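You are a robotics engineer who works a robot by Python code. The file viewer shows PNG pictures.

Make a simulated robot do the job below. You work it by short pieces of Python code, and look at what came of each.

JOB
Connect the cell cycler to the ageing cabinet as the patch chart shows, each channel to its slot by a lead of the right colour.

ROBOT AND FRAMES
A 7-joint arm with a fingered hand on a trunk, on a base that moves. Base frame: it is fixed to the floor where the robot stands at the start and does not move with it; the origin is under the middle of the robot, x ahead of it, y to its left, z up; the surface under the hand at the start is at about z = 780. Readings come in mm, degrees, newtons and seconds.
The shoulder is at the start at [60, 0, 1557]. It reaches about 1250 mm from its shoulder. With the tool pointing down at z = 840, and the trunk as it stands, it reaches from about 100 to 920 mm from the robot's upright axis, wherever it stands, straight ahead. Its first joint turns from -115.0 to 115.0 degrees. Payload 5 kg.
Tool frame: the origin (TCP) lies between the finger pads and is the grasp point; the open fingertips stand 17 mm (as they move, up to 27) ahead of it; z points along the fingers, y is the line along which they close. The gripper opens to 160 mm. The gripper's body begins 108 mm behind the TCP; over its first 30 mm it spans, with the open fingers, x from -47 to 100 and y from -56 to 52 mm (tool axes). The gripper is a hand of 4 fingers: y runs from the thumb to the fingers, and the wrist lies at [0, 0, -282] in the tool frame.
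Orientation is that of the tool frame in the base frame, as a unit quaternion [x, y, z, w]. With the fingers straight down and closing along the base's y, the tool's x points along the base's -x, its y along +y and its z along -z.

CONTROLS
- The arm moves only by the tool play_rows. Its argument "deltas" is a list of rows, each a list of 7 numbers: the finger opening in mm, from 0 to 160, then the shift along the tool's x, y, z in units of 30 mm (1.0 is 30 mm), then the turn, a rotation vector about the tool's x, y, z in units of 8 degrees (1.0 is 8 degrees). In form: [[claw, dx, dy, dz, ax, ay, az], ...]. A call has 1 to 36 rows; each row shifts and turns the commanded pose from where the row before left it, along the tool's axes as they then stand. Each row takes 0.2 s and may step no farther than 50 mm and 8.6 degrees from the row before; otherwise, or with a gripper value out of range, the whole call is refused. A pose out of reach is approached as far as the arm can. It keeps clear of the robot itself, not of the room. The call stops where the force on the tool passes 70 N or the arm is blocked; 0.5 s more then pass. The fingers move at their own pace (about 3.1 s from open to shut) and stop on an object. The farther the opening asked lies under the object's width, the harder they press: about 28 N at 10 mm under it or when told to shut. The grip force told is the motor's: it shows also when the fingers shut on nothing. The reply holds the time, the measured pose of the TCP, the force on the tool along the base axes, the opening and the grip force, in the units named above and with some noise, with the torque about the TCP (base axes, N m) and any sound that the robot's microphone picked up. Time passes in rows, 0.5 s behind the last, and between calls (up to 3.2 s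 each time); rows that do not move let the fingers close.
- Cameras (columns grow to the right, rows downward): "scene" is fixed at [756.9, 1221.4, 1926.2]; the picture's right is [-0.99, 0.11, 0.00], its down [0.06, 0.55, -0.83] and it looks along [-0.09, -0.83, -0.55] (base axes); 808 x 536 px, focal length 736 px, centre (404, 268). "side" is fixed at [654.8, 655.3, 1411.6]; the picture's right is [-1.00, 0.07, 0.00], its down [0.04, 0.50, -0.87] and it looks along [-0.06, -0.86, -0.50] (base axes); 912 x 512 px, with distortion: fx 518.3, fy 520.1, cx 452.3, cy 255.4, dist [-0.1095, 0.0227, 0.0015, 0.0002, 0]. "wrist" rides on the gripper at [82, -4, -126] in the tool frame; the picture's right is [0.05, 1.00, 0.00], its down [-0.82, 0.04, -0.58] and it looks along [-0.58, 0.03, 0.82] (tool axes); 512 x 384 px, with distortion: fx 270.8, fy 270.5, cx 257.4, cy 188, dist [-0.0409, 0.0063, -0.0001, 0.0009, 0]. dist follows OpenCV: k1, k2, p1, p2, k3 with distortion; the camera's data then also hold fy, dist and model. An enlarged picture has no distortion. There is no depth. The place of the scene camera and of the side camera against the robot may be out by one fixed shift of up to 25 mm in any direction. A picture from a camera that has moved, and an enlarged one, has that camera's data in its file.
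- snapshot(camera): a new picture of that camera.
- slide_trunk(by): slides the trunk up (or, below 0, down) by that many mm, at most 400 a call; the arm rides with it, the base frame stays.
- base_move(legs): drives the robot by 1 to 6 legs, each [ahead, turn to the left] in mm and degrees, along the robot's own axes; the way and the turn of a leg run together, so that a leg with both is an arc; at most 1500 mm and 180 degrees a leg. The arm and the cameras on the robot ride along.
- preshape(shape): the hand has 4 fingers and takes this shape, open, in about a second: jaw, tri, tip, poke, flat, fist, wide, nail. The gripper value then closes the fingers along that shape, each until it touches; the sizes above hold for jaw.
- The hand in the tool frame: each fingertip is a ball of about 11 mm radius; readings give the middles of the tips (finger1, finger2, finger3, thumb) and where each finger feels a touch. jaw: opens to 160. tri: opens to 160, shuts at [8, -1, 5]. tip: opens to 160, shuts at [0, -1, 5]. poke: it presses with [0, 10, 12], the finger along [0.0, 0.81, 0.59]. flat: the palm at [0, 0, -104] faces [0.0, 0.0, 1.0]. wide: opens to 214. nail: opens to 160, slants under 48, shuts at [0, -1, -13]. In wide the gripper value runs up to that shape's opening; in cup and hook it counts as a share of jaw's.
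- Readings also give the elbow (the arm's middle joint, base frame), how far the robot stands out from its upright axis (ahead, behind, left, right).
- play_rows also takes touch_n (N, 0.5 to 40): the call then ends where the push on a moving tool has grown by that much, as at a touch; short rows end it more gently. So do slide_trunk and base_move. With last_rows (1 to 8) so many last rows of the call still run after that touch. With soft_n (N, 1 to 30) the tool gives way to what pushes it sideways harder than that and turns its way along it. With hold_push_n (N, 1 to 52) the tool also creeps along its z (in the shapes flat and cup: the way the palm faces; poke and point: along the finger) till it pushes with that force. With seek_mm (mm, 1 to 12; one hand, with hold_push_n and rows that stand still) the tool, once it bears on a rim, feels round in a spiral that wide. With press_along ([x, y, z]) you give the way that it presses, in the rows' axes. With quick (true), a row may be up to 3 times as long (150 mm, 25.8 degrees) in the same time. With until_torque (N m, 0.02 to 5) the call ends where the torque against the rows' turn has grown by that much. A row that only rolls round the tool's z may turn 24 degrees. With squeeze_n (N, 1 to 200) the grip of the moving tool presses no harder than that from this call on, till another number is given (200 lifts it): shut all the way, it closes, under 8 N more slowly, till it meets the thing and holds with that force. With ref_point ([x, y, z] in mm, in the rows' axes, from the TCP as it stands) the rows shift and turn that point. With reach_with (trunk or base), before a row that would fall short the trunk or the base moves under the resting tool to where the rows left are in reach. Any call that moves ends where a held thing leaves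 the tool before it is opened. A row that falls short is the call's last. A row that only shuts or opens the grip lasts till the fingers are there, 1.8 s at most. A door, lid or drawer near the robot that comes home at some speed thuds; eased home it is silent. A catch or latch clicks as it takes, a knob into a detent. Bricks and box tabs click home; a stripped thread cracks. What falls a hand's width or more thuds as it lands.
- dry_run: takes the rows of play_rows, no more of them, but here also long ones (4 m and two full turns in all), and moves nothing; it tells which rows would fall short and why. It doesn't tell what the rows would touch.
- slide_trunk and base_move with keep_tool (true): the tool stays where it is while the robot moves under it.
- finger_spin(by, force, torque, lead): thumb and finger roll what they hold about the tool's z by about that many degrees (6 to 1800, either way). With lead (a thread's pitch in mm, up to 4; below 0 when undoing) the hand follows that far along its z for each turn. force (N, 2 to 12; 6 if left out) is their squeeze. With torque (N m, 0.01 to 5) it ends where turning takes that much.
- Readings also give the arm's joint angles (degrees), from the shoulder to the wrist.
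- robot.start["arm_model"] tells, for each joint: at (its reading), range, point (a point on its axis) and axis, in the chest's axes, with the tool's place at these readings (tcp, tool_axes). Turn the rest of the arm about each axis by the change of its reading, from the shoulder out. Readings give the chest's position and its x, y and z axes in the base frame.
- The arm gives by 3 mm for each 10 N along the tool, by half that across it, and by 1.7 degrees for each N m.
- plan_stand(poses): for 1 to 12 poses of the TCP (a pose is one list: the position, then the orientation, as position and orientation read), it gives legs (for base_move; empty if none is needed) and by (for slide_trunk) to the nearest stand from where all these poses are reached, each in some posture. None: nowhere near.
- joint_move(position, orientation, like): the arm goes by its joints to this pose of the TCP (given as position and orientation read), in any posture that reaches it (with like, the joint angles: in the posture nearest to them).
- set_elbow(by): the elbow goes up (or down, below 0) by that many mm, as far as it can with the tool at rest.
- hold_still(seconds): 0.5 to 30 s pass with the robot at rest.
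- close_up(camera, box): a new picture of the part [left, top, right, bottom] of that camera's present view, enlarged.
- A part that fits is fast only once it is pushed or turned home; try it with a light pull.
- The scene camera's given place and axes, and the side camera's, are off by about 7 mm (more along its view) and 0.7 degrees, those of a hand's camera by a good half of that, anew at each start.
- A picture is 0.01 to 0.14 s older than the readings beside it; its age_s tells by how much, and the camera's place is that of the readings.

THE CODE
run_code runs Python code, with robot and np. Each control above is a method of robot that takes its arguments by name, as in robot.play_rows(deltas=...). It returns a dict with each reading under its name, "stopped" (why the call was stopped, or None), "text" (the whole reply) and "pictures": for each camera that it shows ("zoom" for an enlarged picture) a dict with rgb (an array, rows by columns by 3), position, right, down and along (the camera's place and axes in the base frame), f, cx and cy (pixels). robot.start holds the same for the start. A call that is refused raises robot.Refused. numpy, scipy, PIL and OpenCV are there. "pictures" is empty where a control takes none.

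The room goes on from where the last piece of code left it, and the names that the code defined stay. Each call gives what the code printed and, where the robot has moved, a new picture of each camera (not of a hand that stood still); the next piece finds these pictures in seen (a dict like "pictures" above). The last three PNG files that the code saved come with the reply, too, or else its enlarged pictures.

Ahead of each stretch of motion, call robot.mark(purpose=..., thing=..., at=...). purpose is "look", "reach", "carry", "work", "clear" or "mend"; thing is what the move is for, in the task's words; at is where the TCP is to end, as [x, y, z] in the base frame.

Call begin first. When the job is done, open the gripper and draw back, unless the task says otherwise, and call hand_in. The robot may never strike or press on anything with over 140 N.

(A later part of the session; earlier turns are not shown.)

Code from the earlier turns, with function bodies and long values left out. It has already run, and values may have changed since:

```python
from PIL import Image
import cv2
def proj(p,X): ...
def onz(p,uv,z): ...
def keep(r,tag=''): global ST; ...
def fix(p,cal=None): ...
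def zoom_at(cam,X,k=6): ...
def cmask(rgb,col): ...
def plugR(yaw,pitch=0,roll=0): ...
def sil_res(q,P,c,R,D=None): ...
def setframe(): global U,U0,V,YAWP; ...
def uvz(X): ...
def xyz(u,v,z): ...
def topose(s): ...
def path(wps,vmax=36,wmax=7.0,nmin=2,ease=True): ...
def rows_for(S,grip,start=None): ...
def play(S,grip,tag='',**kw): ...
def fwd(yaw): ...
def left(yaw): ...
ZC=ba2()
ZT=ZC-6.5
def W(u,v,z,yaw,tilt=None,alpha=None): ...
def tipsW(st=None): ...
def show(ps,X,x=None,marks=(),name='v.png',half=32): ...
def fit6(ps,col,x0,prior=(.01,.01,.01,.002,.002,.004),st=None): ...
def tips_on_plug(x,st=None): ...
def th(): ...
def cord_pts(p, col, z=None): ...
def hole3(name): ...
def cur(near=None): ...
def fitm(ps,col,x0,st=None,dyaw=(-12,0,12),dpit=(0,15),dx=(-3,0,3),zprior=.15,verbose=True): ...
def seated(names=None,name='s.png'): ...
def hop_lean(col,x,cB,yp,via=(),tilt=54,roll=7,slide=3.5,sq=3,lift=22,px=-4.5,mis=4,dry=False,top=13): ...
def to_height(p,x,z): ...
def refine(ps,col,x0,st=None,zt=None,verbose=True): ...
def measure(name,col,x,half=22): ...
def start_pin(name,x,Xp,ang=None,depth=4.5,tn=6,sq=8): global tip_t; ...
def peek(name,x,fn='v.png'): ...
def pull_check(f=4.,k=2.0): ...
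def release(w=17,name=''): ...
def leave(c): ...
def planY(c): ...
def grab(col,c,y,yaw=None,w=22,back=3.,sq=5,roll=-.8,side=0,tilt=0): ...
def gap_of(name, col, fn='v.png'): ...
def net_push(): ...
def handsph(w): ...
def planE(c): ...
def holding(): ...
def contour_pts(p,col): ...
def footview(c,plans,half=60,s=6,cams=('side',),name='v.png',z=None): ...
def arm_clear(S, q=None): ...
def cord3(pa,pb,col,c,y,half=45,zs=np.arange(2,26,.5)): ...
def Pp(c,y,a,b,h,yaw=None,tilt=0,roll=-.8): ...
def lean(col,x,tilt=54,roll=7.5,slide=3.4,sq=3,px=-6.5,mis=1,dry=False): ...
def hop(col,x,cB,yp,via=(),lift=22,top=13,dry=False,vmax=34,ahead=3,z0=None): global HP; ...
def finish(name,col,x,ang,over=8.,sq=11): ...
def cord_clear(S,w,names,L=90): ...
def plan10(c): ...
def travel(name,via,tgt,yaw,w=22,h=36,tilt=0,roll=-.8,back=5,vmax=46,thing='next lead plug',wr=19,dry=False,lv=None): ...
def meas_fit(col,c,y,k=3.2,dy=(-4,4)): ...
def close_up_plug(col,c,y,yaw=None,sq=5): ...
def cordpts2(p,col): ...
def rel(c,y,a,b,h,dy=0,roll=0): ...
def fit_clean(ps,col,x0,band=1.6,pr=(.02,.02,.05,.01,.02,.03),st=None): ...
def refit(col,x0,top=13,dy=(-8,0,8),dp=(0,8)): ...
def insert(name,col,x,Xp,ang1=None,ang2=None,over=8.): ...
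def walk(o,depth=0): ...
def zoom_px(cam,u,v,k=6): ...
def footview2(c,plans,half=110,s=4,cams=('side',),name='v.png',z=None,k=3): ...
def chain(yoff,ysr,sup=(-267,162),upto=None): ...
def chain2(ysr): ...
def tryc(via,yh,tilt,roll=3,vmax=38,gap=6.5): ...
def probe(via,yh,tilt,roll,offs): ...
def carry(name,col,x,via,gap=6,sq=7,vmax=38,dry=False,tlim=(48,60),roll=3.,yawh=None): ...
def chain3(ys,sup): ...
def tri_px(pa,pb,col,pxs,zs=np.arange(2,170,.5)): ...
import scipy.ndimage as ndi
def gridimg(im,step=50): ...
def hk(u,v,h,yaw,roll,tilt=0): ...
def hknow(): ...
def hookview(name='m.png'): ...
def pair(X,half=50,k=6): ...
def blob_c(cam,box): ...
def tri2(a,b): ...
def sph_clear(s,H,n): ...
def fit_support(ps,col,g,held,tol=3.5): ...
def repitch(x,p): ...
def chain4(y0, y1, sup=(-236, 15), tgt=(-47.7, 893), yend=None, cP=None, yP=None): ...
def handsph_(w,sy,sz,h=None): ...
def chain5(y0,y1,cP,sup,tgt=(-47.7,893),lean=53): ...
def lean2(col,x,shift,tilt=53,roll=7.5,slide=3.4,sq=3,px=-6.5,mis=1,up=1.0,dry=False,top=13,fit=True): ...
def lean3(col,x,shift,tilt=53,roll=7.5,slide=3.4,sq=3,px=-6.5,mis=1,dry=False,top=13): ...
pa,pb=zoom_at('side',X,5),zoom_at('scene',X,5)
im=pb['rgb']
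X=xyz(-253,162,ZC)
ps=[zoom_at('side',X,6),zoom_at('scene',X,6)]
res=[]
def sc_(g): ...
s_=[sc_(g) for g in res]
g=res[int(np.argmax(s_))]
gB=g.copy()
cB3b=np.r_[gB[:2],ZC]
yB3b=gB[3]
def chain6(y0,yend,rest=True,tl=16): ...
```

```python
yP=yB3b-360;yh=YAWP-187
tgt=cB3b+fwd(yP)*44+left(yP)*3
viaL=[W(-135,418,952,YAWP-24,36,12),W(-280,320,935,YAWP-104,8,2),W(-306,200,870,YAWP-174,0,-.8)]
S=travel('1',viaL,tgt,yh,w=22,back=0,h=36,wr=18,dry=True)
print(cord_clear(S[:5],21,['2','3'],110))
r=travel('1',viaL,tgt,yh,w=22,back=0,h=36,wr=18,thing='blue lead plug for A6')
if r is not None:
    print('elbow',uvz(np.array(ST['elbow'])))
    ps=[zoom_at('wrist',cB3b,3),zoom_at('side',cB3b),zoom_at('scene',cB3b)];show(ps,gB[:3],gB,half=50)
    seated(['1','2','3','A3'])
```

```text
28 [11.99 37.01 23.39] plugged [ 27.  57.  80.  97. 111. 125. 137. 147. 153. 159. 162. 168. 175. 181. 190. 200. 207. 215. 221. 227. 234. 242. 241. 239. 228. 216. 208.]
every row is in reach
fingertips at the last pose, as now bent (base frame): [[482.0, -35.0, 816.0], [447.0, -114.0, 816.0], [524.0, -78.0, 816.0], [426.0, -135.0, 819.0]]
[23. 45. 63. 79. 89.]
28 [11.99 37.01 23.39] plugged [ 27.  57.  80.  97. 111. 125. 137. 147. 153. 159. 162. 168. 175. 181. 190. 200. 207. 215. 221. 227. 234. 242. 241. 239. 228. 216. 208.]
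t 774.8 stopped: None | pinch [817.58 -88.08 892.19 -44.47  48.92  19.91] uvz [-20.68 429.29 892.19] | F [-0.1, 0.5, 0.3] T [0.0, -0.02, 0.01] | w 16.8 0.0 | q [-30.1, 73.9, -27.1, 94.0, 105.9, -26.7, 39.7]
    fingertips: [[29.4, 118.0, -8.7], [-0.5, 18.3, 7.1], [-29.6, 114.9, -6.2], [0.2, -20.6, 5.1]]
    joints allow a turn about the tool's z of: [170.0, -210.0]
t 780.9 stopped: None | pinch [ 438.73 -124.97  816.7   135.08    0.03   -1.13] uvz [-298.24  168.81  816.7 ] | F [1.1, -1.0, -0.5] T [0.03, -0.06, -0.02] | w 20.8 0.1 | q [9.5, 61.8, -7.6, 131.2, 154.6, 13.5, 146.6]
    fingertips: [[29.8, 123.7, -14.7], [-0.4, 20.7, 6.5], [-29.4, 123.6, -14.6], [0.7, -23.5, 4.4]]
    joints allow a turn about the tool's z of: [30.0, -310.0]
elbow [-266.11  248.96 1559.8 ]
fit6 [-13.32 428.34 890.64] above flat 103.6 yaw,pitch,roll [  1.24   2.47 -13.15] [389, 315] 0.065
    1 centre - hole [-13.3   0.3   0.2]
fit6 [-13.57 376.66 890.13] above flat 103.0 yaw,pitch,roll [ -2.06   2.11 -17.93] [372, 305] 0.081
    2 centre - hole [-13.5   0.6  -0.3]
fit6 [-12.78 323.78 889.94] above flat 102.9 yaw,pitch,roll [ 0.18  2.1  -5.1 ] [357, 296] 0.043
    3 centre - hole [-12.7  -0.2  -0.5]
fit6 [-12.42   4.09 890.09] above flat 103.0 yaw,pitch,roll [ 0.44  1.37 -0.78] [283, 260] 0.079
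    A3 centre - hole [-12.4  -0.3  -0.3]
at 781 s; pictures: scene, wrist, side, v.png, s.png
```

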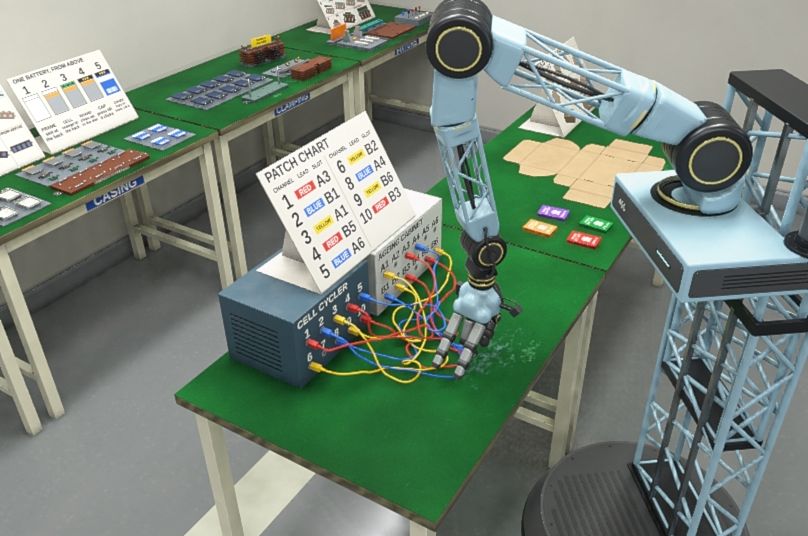

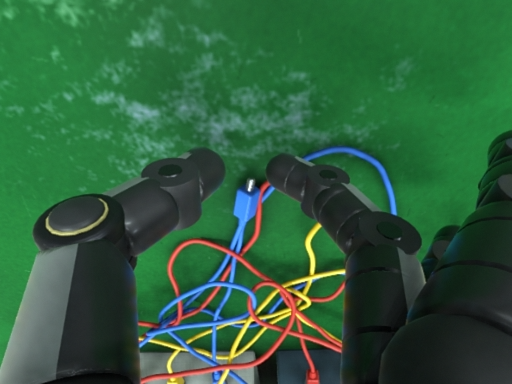

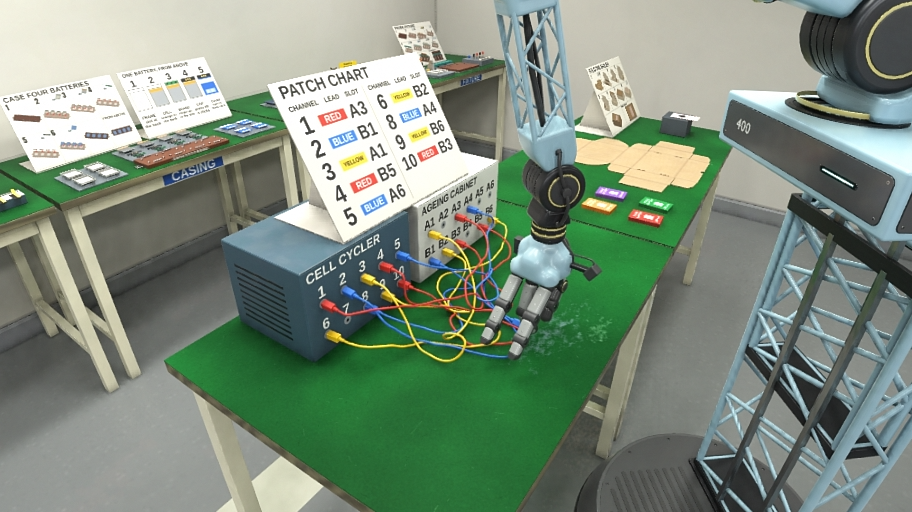

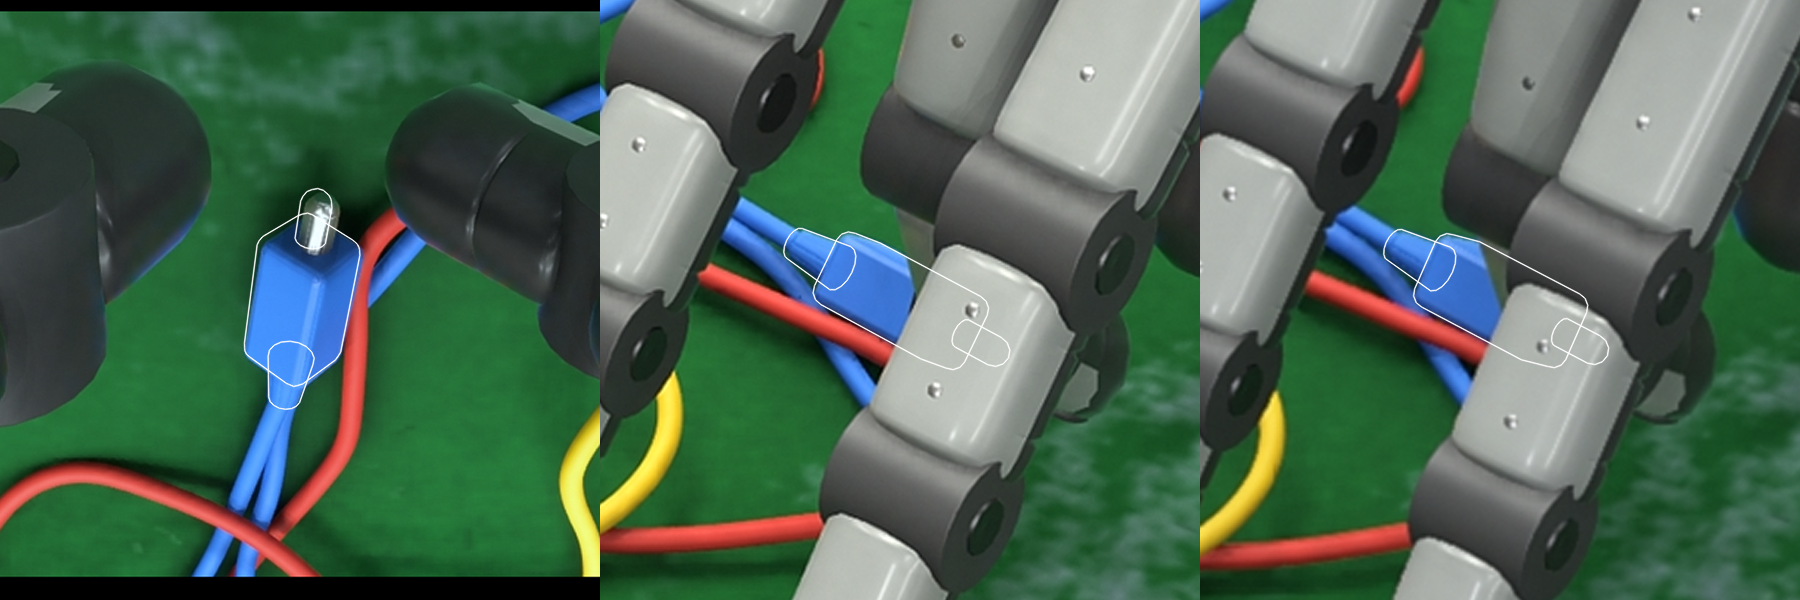

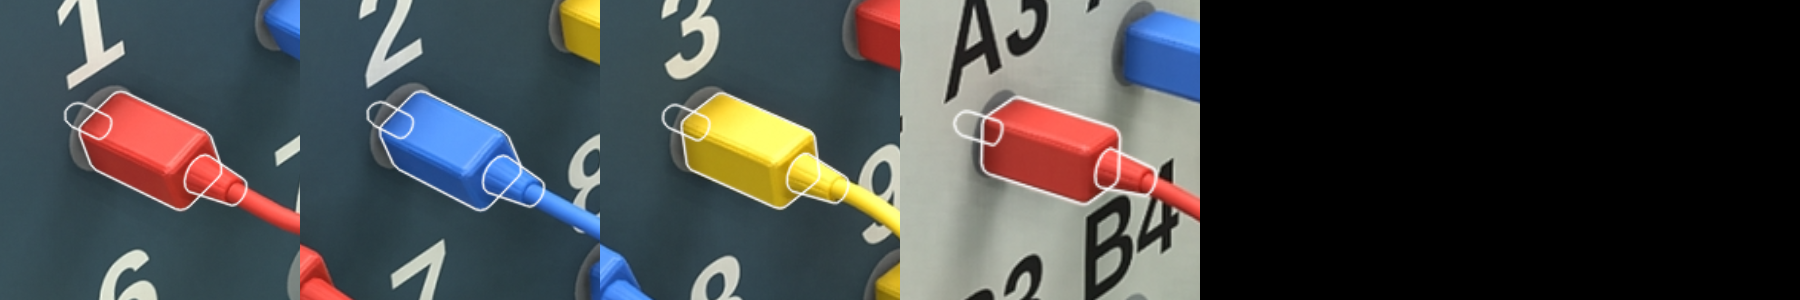

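```python
pw=zoom_at('wrist',cB3b+V*15,2.6);qw=fix(pw)
Image.fromarray(pw['rgb']).resize((1280,960),Image.BICUBIC).save('z.png')
L=lambda P:np.c_[(P-cB3b)@fwd(yP),-(P-cB3b)@left(yP),P[:,2]-ZT].round(1)
def tri_w(pa,pw,col,pxs,zs=np.arange(1,40,.25)):
    qa,qb=fix(pa),fix(pw);m=(cmask(pw['rgb'],col)>0).astype(np.uint8);D=cv2.distanceTransform(m,cv2.DIST_L2,5)
    for u,v in pxs:
        X=np.vstack([onz(qa,np.array([[u,v]]),ZT+z) for z in zs]);uv=proj(qb,X)
        ok=(uv[:,0]>1)&(uv[:,0]<m.shape[1]-2)&(uv[:,1]>1)&(uv[:,1]<m.shape[0]-2);s=np.zeros(len(zs));s[ok]=D[uv[ok,1].round().astype(int),uv[ok,0].round().astype(int)]
        lab,n=ndi.label(s>0);res=[]
        for k in range(1,n+1):
            i=np.where(lab==k)[0];j=int(round((i*s[i]).sum()/s[i].sum()));res.append((L(X[j][None])[0].tolist(),uvz(X[j])[:2].round().tolist()))
        print((u,v),res)
print('R1 (along, right, height)');tri_w(pa,pw,'R',[(u/2,v/2) for u,v in ((1010,255),(1060,298),(1130,330),(1200,360),(1245,395),(1260,440),(1240,490),(1180,515))])
print('B1');tri_w(pa,pw,'B',[(u/2,v/2) for u,v in ((1090,268),(1195,385),(1230,435),(1262,500),(1262,560),(1235,610),(1180,640))])
print('Y6');tri_w(pa,pw,'Y',[(u/2,v/2) for u,v in ((960,525),(1025,470),(1040,400),(1000,345))])
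print('R2');tri_w(pa,pw,'R',[(u/2,v/2) for u,v in ((1155,150),(1110,185),(1040,196),(950,192))])
```

```text
R1 (along, right, height)
(505.0, 127.5) [([-52.1, 8.7, 2.5], [-203.0, 160.0])]
(530.0, 149.0) [([-34.6, 13.1, 3.5], [-219.0, 169.0])]
(565.0, 165.0) [([-17.1, 11.8, 4.5], [-236.0, 171.0])]
(600.0, 180.0) [([-0.2, 10.2, 5.8], [-253.0, 173.0])]
(622.5, 197.5) [([12.6, 11.5, 5.0], [-265.0, 177.0])]
(630.0, 220.0) []
(620.0, 245.0) []
(590.0, 257.5) []
B1
(545.0, 134.0) [([-38.2, -0.2, 2.2], [-218.0, 155.0])]
(597.5, 192.5) [([1.8, 13.7, 2.5], [-254.0, 177.0])]
(615.0, 217.5) []
(631.0, 250.0) []
(631.0, 280.0) [([50.5, 52.4, 10.0], [-293.0, 225.0])]
(617.5, 305.0) [([50.7, 59.6, 2.2], [-292.0, 233.0])]
(590.0, 320.0) [([48.5, 72.6, 1.2], [-287.0, 245.0])]
Y6
(480.0, 262.5) []
(512.5, 235.0) []
(520.0, 200.0) []
(500.0, 172.5) [([-18.4, 50.1, 20.2], [-227.0, 208.0])]
R2
(577.5, 75.0) [([-55.6, -40.6, 3.0], [-210.0, 112.0]), ([-27.8, -5.3, 34.8], [-230.0, 152.0])]
(555.0, 92.5) [([-52.3, -22.2, 4.8], [-210.0, 130.0]), ([-46.6, -15.2, 11.2], [-213.0, 138.0]), ([-32.2, 2.7, 27.8], [-224.0, 159.0])]
(520.0, 98.0) [([-59.2, -8.1, 5.2], [-200.0, 142.0]), ([-53.0, -0.7, 12.2], [-204.0, 151.0]), ([-50.6, 2.2, 15.0], [-206.0, 154.0])]
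(475.0, 96.0) [([-76.4, 0.6, 1.5], [-181.0, 147.0]), ([-68.4, 9.8, 10.2], [-187.0, 158.0])]
at 781 s; pictures: z.png
```

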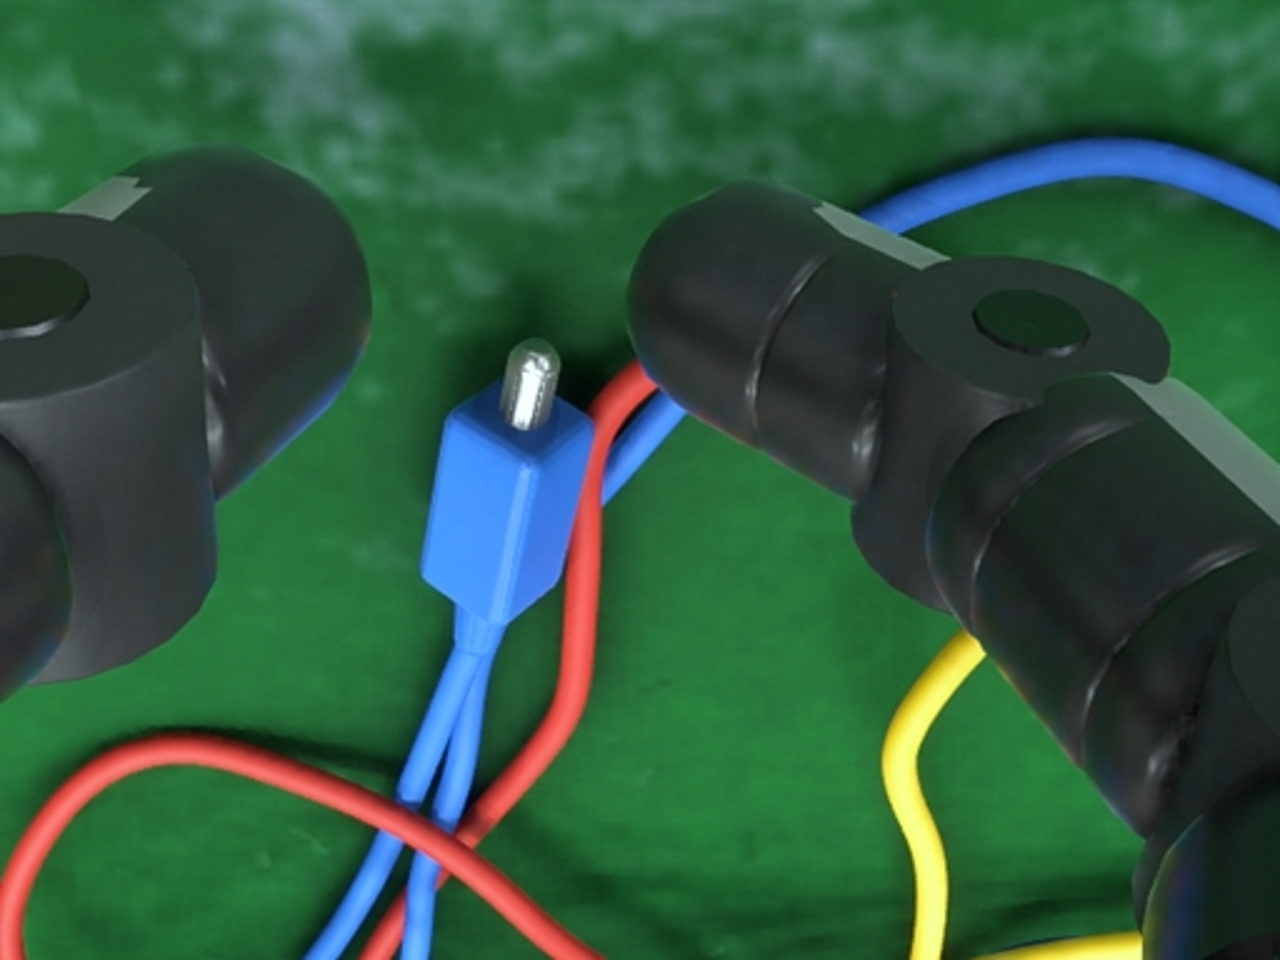

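```python
c=cur(yh)
pts=[(18,2,33,-187),(-2,1.5,29,-186.5),(-5,2.5,23.3,-186),(-5,8,22.4,-185),(-5,14.5,21.7,-184),(-5,19,18.5,-183),(-5,20.5,16,-183)]
S=np.array([Pp(cB3b,yP,a,b,h,YAWP+yy) for a,b,h,yy in pts])
assert 'every row' in robot.dry_run(deltas=rows_for(S,22))['text']
robot.mark(purpose='reach',thing='blue lead plug for A6, eased off the cords',at=topose(S[-1])[0].tolist())
r=play(S,22,'ease',touch_n=3);th()
X=cB3b+left(yP)*15
ps=[zoom_at('wrist',X,2.8),zoom_at('side',X),zoom_at('scene',X)];show(ps,X,None,half=45)
```

```text
t 784.4 stopped: stopped in row 7: the force on the tool changed by as much as was asked; the commanded pose now lies on the row's line, as far along as the tool got | pinch [ 460.47 -169.27  802.8   139.4    -0.28   -0.75] uvz [-253.98  147.    802.8 ] | F [0.8, 0.4, 1.0] T [0.02, -0.03, -0.03] | w 21.6 0.1 | q [15.2, 63.1, -7.1, 126.4, 148.7, 10.8, 142.9]
    fingertips: [[29.8, 123.7, -14.7], [0.0, 22.3, 7.5], [-29.4, 123.6, -14.6], [0.7, -23.5, 4.4]]
    touch: [-, [0.4, 16.5, 15.0], -, -]
    joints allow a turn about the tool's z of: [40.0, -340.0]
   tip heights [40.35 19.63 40.54 23.32]
at 784 s; pictures: scene, wrist, side, v.png
```

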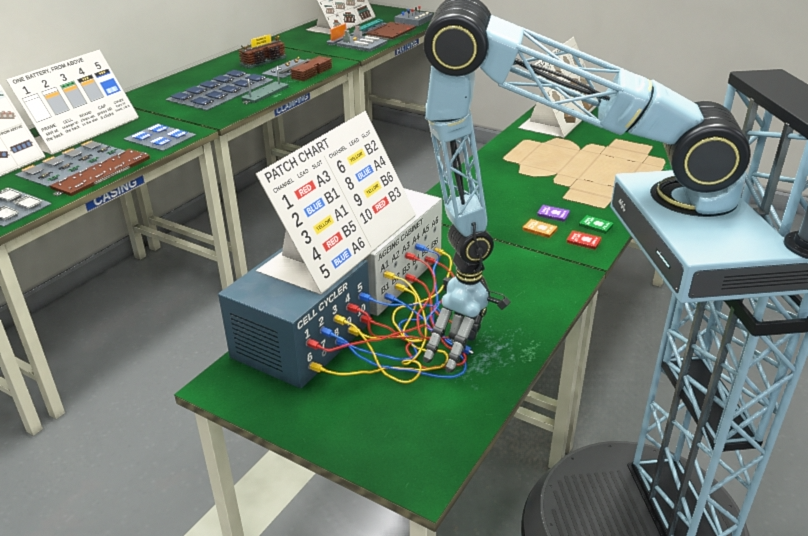

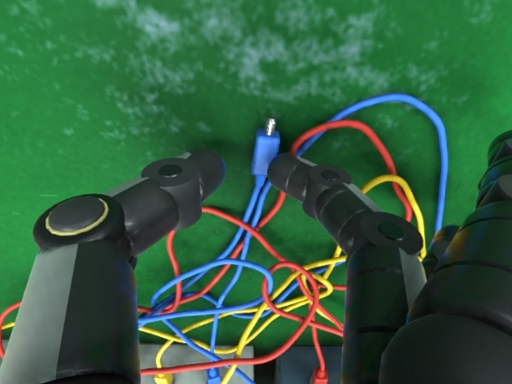

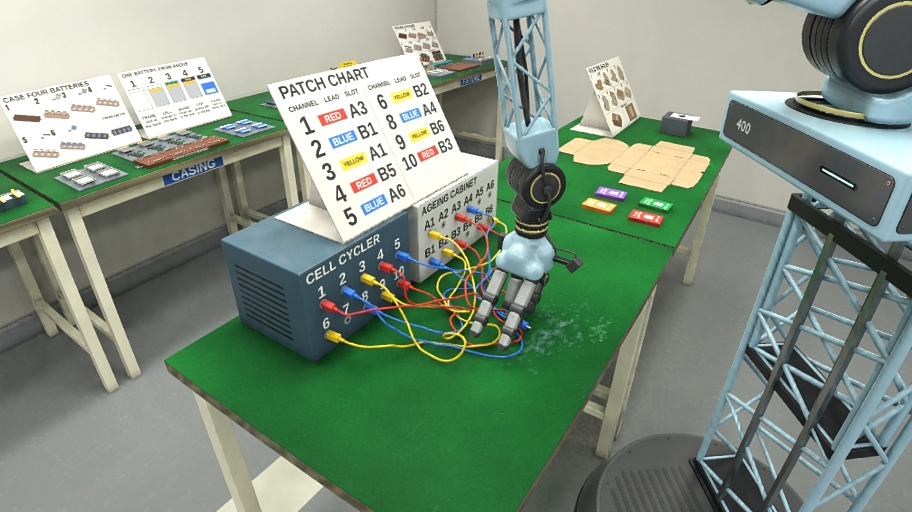

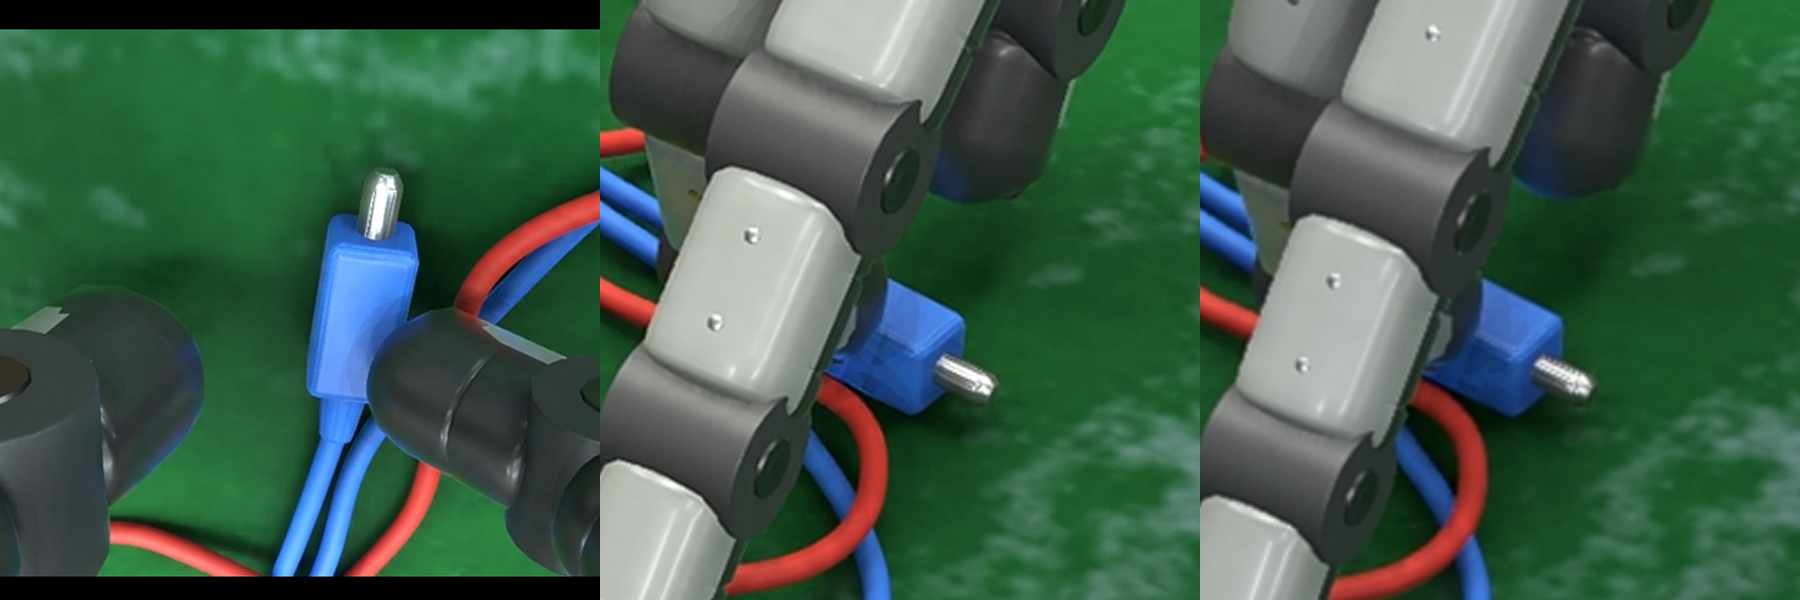

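```python
X=cB3b+left(yP)*7
ps=[zoom_at('wrist',X,3.0),zoom_at('side',X),zoom_at('scene',X)]
x0=np.r_[X[:2],ZC+.5,YAWP-188,0,0]
xx=fitm(ps[:1],'B',x0,ST,dyaw=(-5,0,5),dpit=(0,),dx=(-2,2),zprior=.6,verbose=False);xx=refine(ps[:1],'B',xx,zt=ZC+.5);tips_on_plug(xx)
show(ps,xx[:3],xx,half=36)
yN=xx[3];cN=xx[:3].copy()
L=lambda P:np.c_[(P-cN)@fwd(yN),-(P-cN)@left(yN),P[:,2]-ZT].round(1)
for col,z in (('R',5.5),('B',2.2)):
    P=cord_pts(ps[0],col,ZT+z);l=L(P);l=l[(np.abs(l[:,0])<45)&(l[:,1]>3)&(l[:,1]<45)];print(col,l[np.argsort(l[:,0])][::max(1,len(l)//14),:2].tolist())
print('earlier red', L(np.array([xyz(-236,171,ZT+4.5),xyz(-253,173,ZT+5.8),xyz(-265,177,ZT+5)])).tolist(),'blue',L(np.array([xyz(-229.4,157.8,ZT+2),xyz(-239.9,164.7,ZT+2),xyz(-254,177,ZT+2)])).tolist())
print('tips',L(tipsW()))
```

```text
refined [-256.93  157.67  787.58] above flat 0.5 yaw,pitch,roll [-188.6    0.8   -1.6] pin score 1.0
finger, thumb in plug frame [ -2.18 -12.4   12.31] [-5.87 33.08 17.35] mid [-4.03 10.34 14.83]
R [[-44.8, 13.5], [-38.6, 15.6], [-32.5, 16.5], [2.2, 16.5], [6.8, 16.8], [10.8, 18.5], [14.4, 21.3], [17.2, 24.4], [19.0, 26.6], [21.2, 30.1], [22.7, 33.0], [24.2, 36.6], [25.1, 39.2], [25.6, 43.9], [26.5, 43.6]]
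B [[-44.7, 3.7], [-39.8, 3.9], [-35.0, 4.3], [-30.5, 4.9], [-25.8, 6.2], [0.7, 20.4], [3.1, 21.7], [6.6, 23.7], [9.0, 4.6], [10.5, 4.7], [12.0, 4.6], [14.1, 29.1], [27.7, 37.6], [30.0, 39.9], [31.9, 42.0]]
earlier red [[-18.7, 16.3, 4.5], [-1.6, 15.7, 5.8], [10.9, 17.9, 5.0]] blue [[-27.2, 4.2, 2.0], [-15.8, 9.5, 2.0], [-0.0, 19.5, 2.0]]
tips [[ 37.3 110.3  40.3]
 [ -2.4  12.1  19.6]
 [-21.6 116.   40.5]
 [ -6.1 -33.6  23.3]]
at 784 s; pictures: v.png
```

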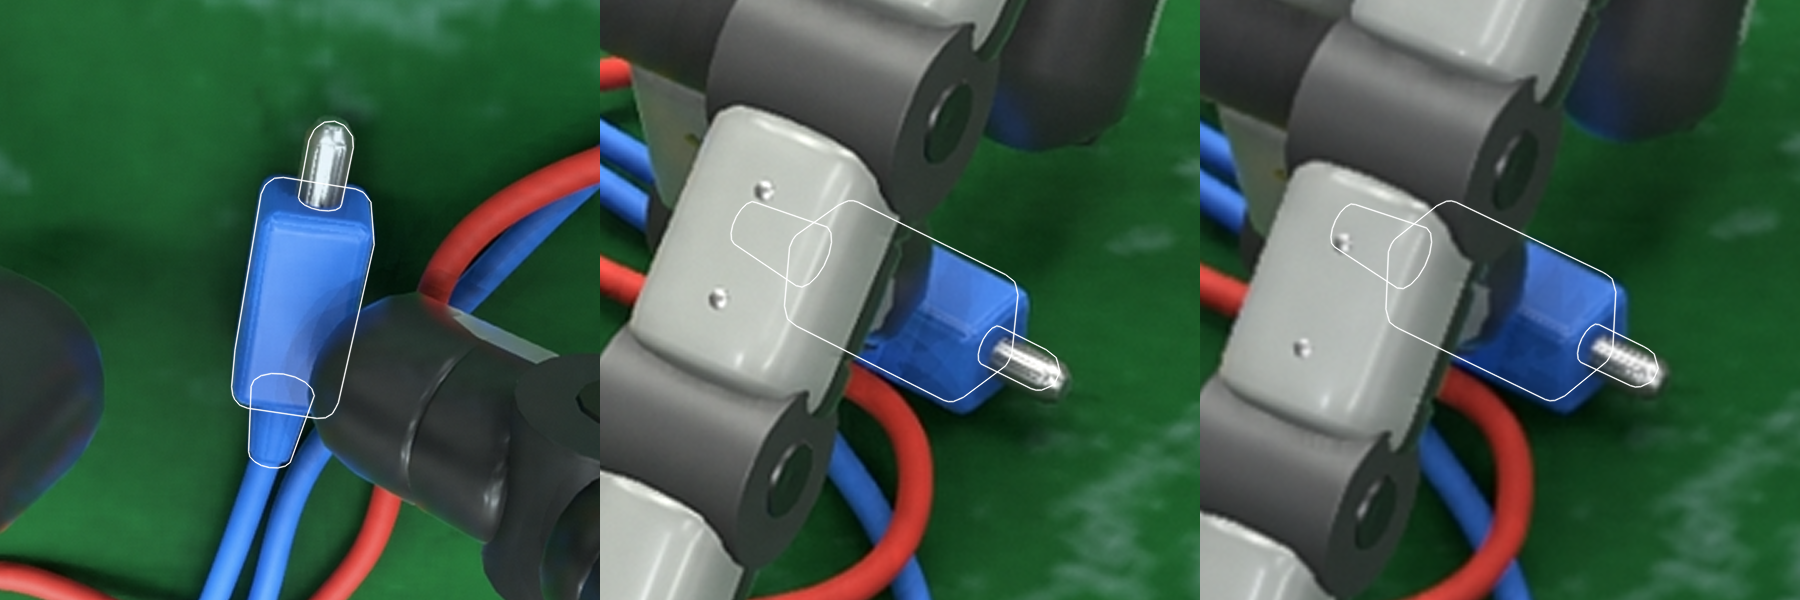

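```python
pts=[(0,4,23,-184),(3,1.8,21.5,-185),(4,1.5,18,-186),(4,1.5,14.8,-186),(0,.8,14.6,-186),(-5.5,0,14.5,-186)]
S=np.array([Pp(cN,yN,a,b,h,YAWP+yy) for a,b,h,yy in pts])
assert 'every row' in robot.dry_run(deltas=rows_for(S,15))['text']
robot.mark(purpose='reach',thing='blue lead plug for A6',at=topose(S[-1])[0].tolist())
r=play(S,[18,15,15,15,15,15],'down',touch_n=3);th();print('tips',L(tipsW()))
ps=[zoom_at('wrist',cN,3.0),zoom_at('side',cN),zoom_at('scene',cN)]
xx=fitm(ps[:1],'B',np.r_[cN,yN,0,0],ST,dyaw=(-5,0,5),dpit=(0,),dx=(-2,2),zprior=.6,verbose=False);xx=refine(ps[:1],'B',xx,zt=ZC+.5);tips_on_plug(xx)
show(ps,xx[:3],xx,half=36)
```

```text
t 786.4 stopped: stopped in row 6: the force on the tool changed by as much as was asked; the commanded pose now lies on the row's line, as far along as the tool got | pinch [ 460.78 -159.66  796.7   136.57   -0.25   -0.64] uvz [-259.6  154.8  796.7] | F [-1.1, -2.4, 1.7] T [-0.01, 0.0, 0.01] | w 14.6 0.1 | q [14.1, 64.0, -6.9, 126.0, 151.1, 11.2, 144.7]
    fingertips: [[30.1, 117.1, -8.1], [0.3, 16.8, 5.9], [-29.8, 124.5, -15.7], [-0.2, -20.3, 3.3]]
    joints allow a turn about the tool's z of: [40.0, -330.0]
   tip heights [27.98 15.23 35.76 18.25]
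tips [[ 38.  112.4  28. ]
 [  3.3  13.5  15.2]
 [-21.5 122.8  35.8]
 [  1.  -23.5  18.2]]
refined [-258.33  153.72  787.58] above flat 0.5 yaw,pitch,roll [-185.1    3.7   -0.3] pin score 1.0
finger, thumb in plug frame [  1.98 -17.79   8.03] [ 2.17 19.27 11.23] mid [2.07 0.74 9.63]
at 786 s; pictures: scene, wrist, side, v.png
```

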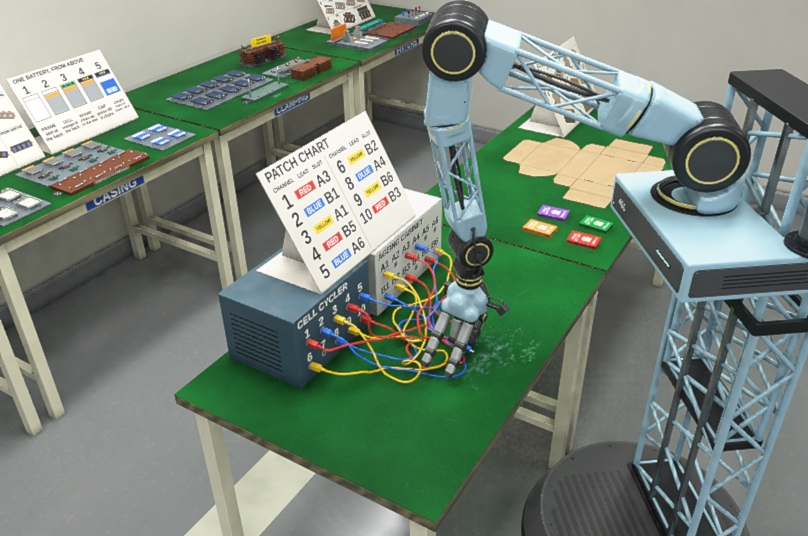

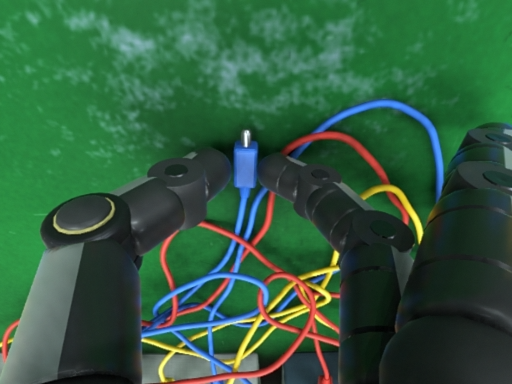

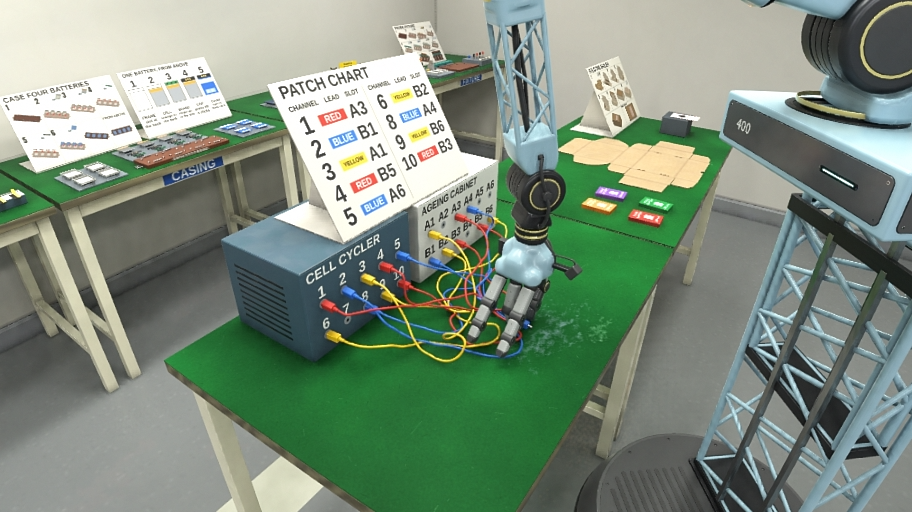

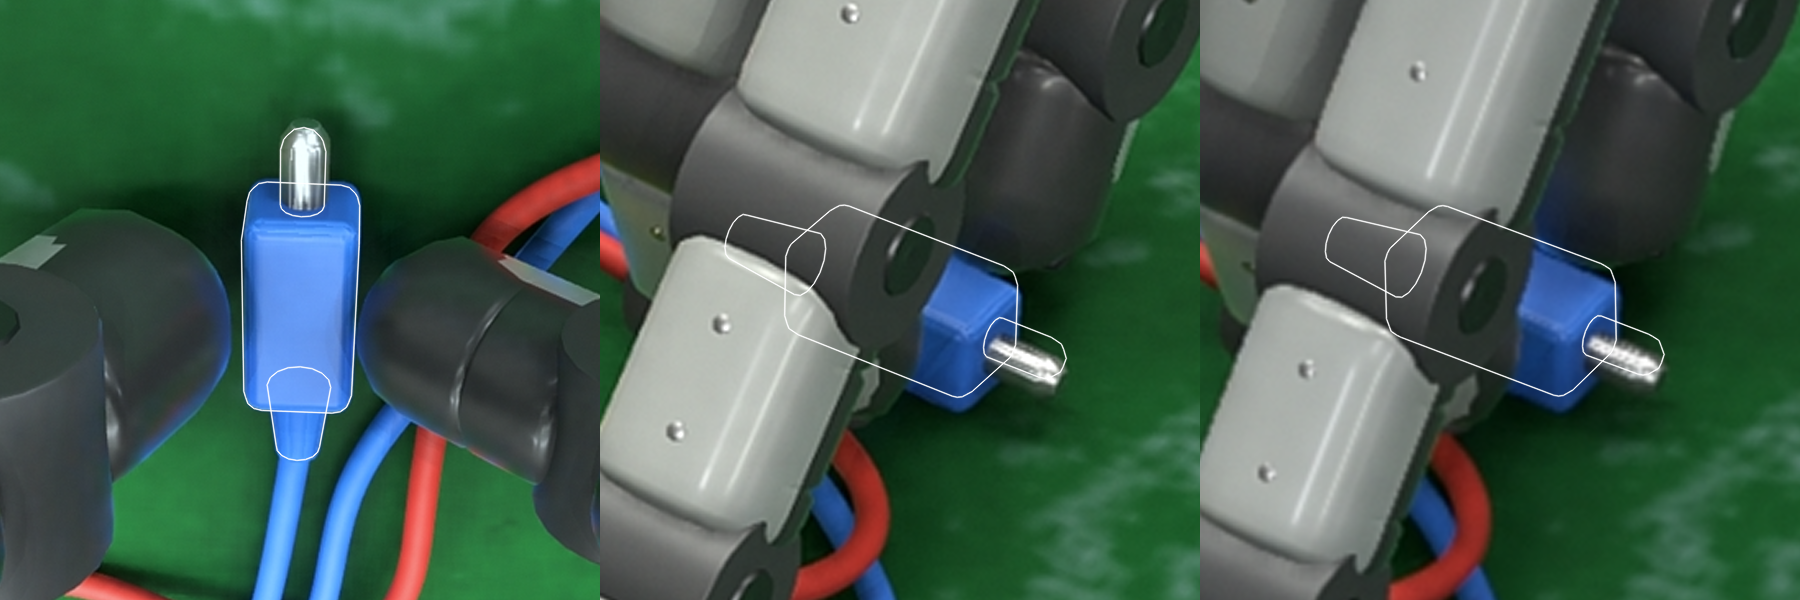

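```python
cN2=xx[:3].copy();yN2=xx[3]
pts=[(2,4,16.2),(2,6.6,15.2),(0,5.6,14.6),(-5.8,5.3,14.3)]
S=np.array([Pp(cN2,yN2,a,b,h,YAWP-185) for a,b,h in pts])
r=play(S,[15,15,18.5,18.5],'down');th()
X=cN2+left(yN2)*6
ps=[zoom_at('wrist',X,3.0),zoom_at('side',X),zoom_at('scene',X)]
xx=fitm(ps[:1],'B',np.r_[X,yN2,0,0],ST,dyaw=(-5,0,5),dpit=(0,),dx=(-2,2),zprior=.6,verbose=False);xx=refine(ps[:1],'B',xx,zt=ZC+.5);tips_on_plug(xx)
show(ps,xx[:3],xx,half=36)
```

```text
t 787.7 stopped: None | pinch [ 458.91 -165.31  794.5   137.66    0.69   -0.76] uvz [-257.64  149.18  794.5 ] | F [-7.1, 5.9, 7.2] T [0.15, 0.02, 0.21] | w 18.7 0.0 | q [16.2, 64.0, -5.9, 125.4, 149.3, 9.7, 143.8]
    fingertips: [[29.7, 123.7, -12.8], [-0.2, 20.6, 7.0], [-29.8, 124.5, -15.7], [0.4, -22.1, 3.6]]
    joints allow a turn about the tool's z of: [40.0, -350.0]
   tip heights [30.64 11.84 32.81 15.82]
refined [-258.66  153.4   787.58] above flat 0.5 yaw,pitch,roll [-184.7    1.5   -1.7] pin score 1.0
finger, thumb in plug frame [ -1.42 -16.59   4.39] [-0.76 25.93  9.62] mid [-1.09  4.67  7.  ]
at 788 s; pictures: scene, wrist, side, v.png
```

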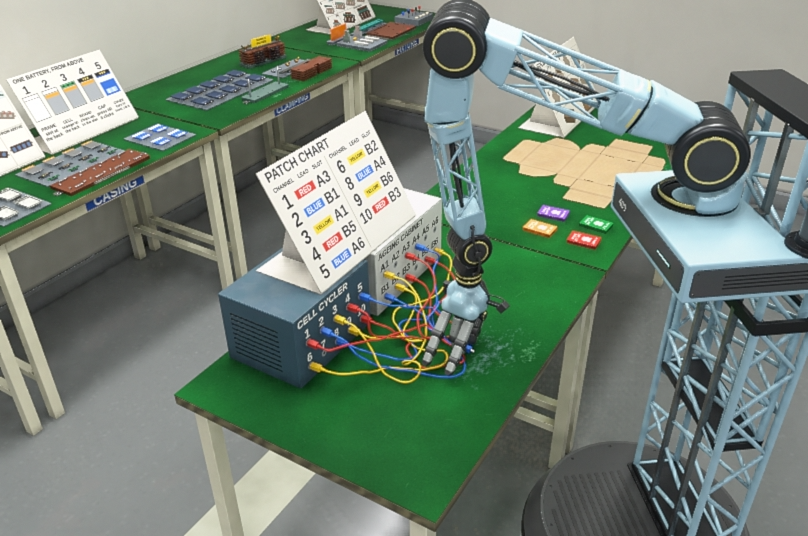

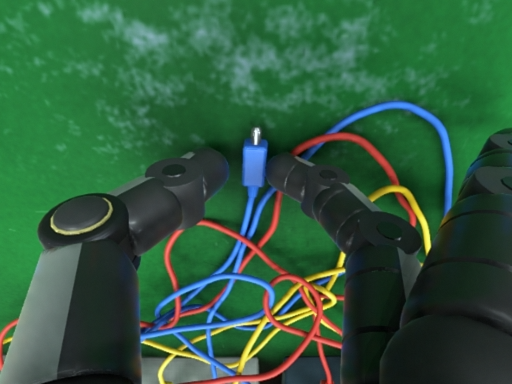

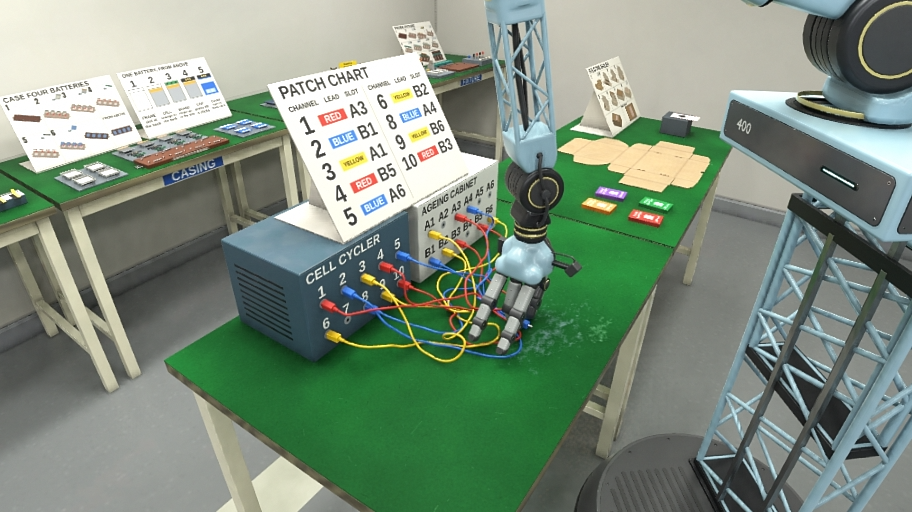

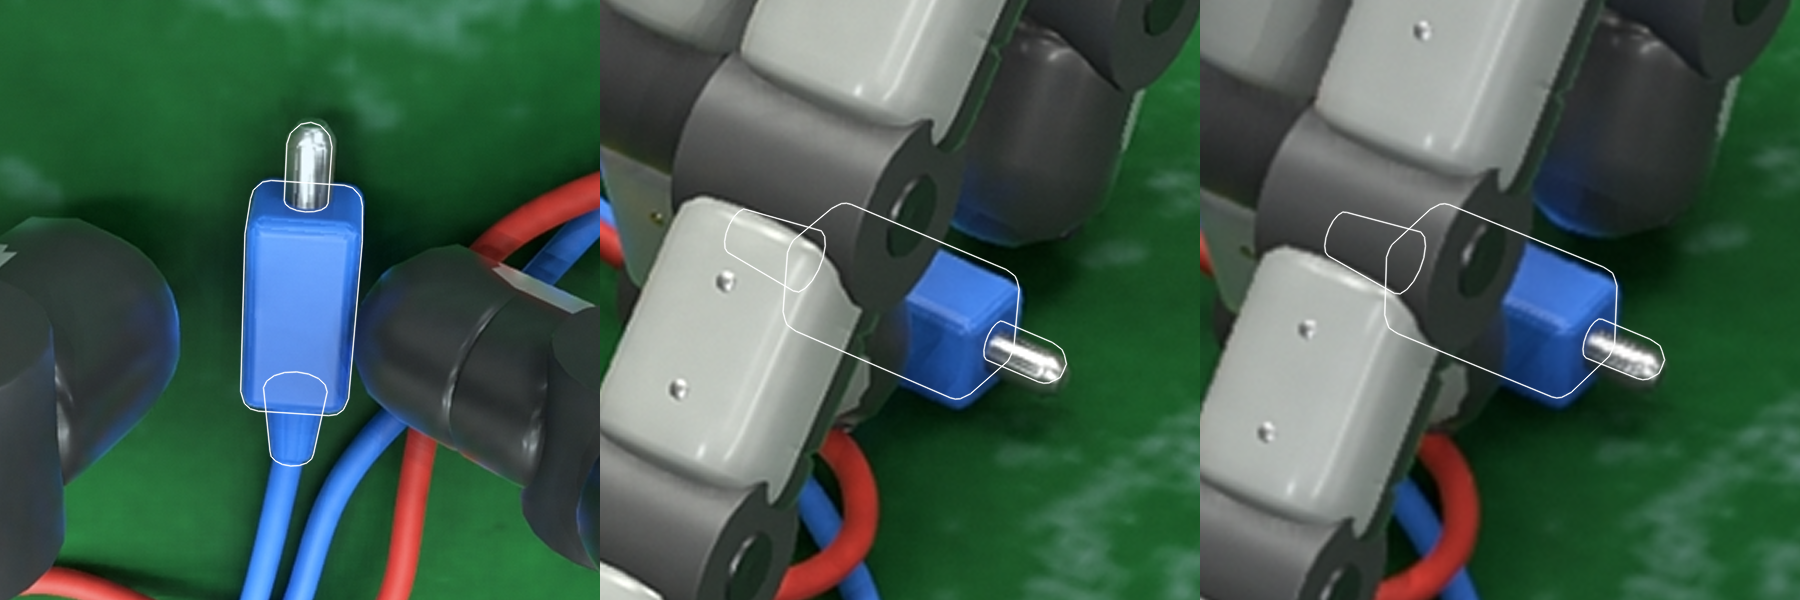

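```python
cN3=xx[:3].copy();yN3=xx[3]
S=np.array([Pp(cN3,yN3,-1.5,3.5,19.5,YAWP-185,roll=1),Pp(cN3,yN3,-5.5,.8,20.5,YAWP-185,roll=3),Pp(cN3,yN3,-6.5,.5,18,YAWP-185,roll=3.5),Pp(cN3,yN3,-6.5,.5,16,YAWP-185,roll=3.5)])
r=play(S,[18.5,18.5,18.5,18.5],'over');th()
if np.linalg.norm(ST['ft_force'])<5:
    xA=close_up_plug('B',cN3,yN3,YAWP-185)
```

```text
t 789.0 stopped: None | pinch [ 468.91 -169.19  796.71  137.4    -0.2     3.28] uvz [-247.34  152.21  796.71] | F [0.6, 0.3, 2.1] T [0.08, -0.07, -0.01] | w 18.3 0.0 | q [20.2, 63.7, -4.2, 125.5, 147.1, 12.5, 143.0]
    fingertips: [[30.6, 122.0, -12.9], [0.0, 21.1, 6.4], [-29.8, 124.5, -15.7], [0.4, -22.1, 3.6]]
    joints allow a turn about the tool's z of: [40.0, -330.0]
   tip heights [41.07 16.14 44.21 16.46]
t 790.5 stopped: None | pinch [ 469.41 -169.8   795.21  137.3    -0.24    3.17] uvz [-246.57  152.03  795.21] | F [-0.4, 0.3, 3.2] T [0.02, -0.03, 0.0] | w 5.5 4.7 | q [20.1, 63.8, -4.3, 125.4, 147.2, 12.5, 143.1]
    mean force: [0.24, 0.38, 2.15]
    fingertips: [[30.1, 110.9, -3.7], [0.0, 16.4, 6.9], [-30.2, 110.9, -3.8], [-0.4, -14.2, 3.9]]
    touch: [-, [-0.5, 8.1, 8.3], -, [-0.2, -5.5, 7.7]]
    joints allow a turn about the tool's z of: [40.0, -330.0]
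   tip heights [29.52 13.84 29.87 15.14]
holding True
refined [-258.03  155.07  787.08] above flat 0.0 yaw,pitch,roll [-187.2    3.2   -0.8] pin score 1.0
finger, thumb in plug frame [-10.71 -15.     7.73] [-12.17  15.66   9.58] mid [-11.44   0.33   8.66]
mismatch -2.1
at 790 s; pictures: scene, wrist, side, v.png
```

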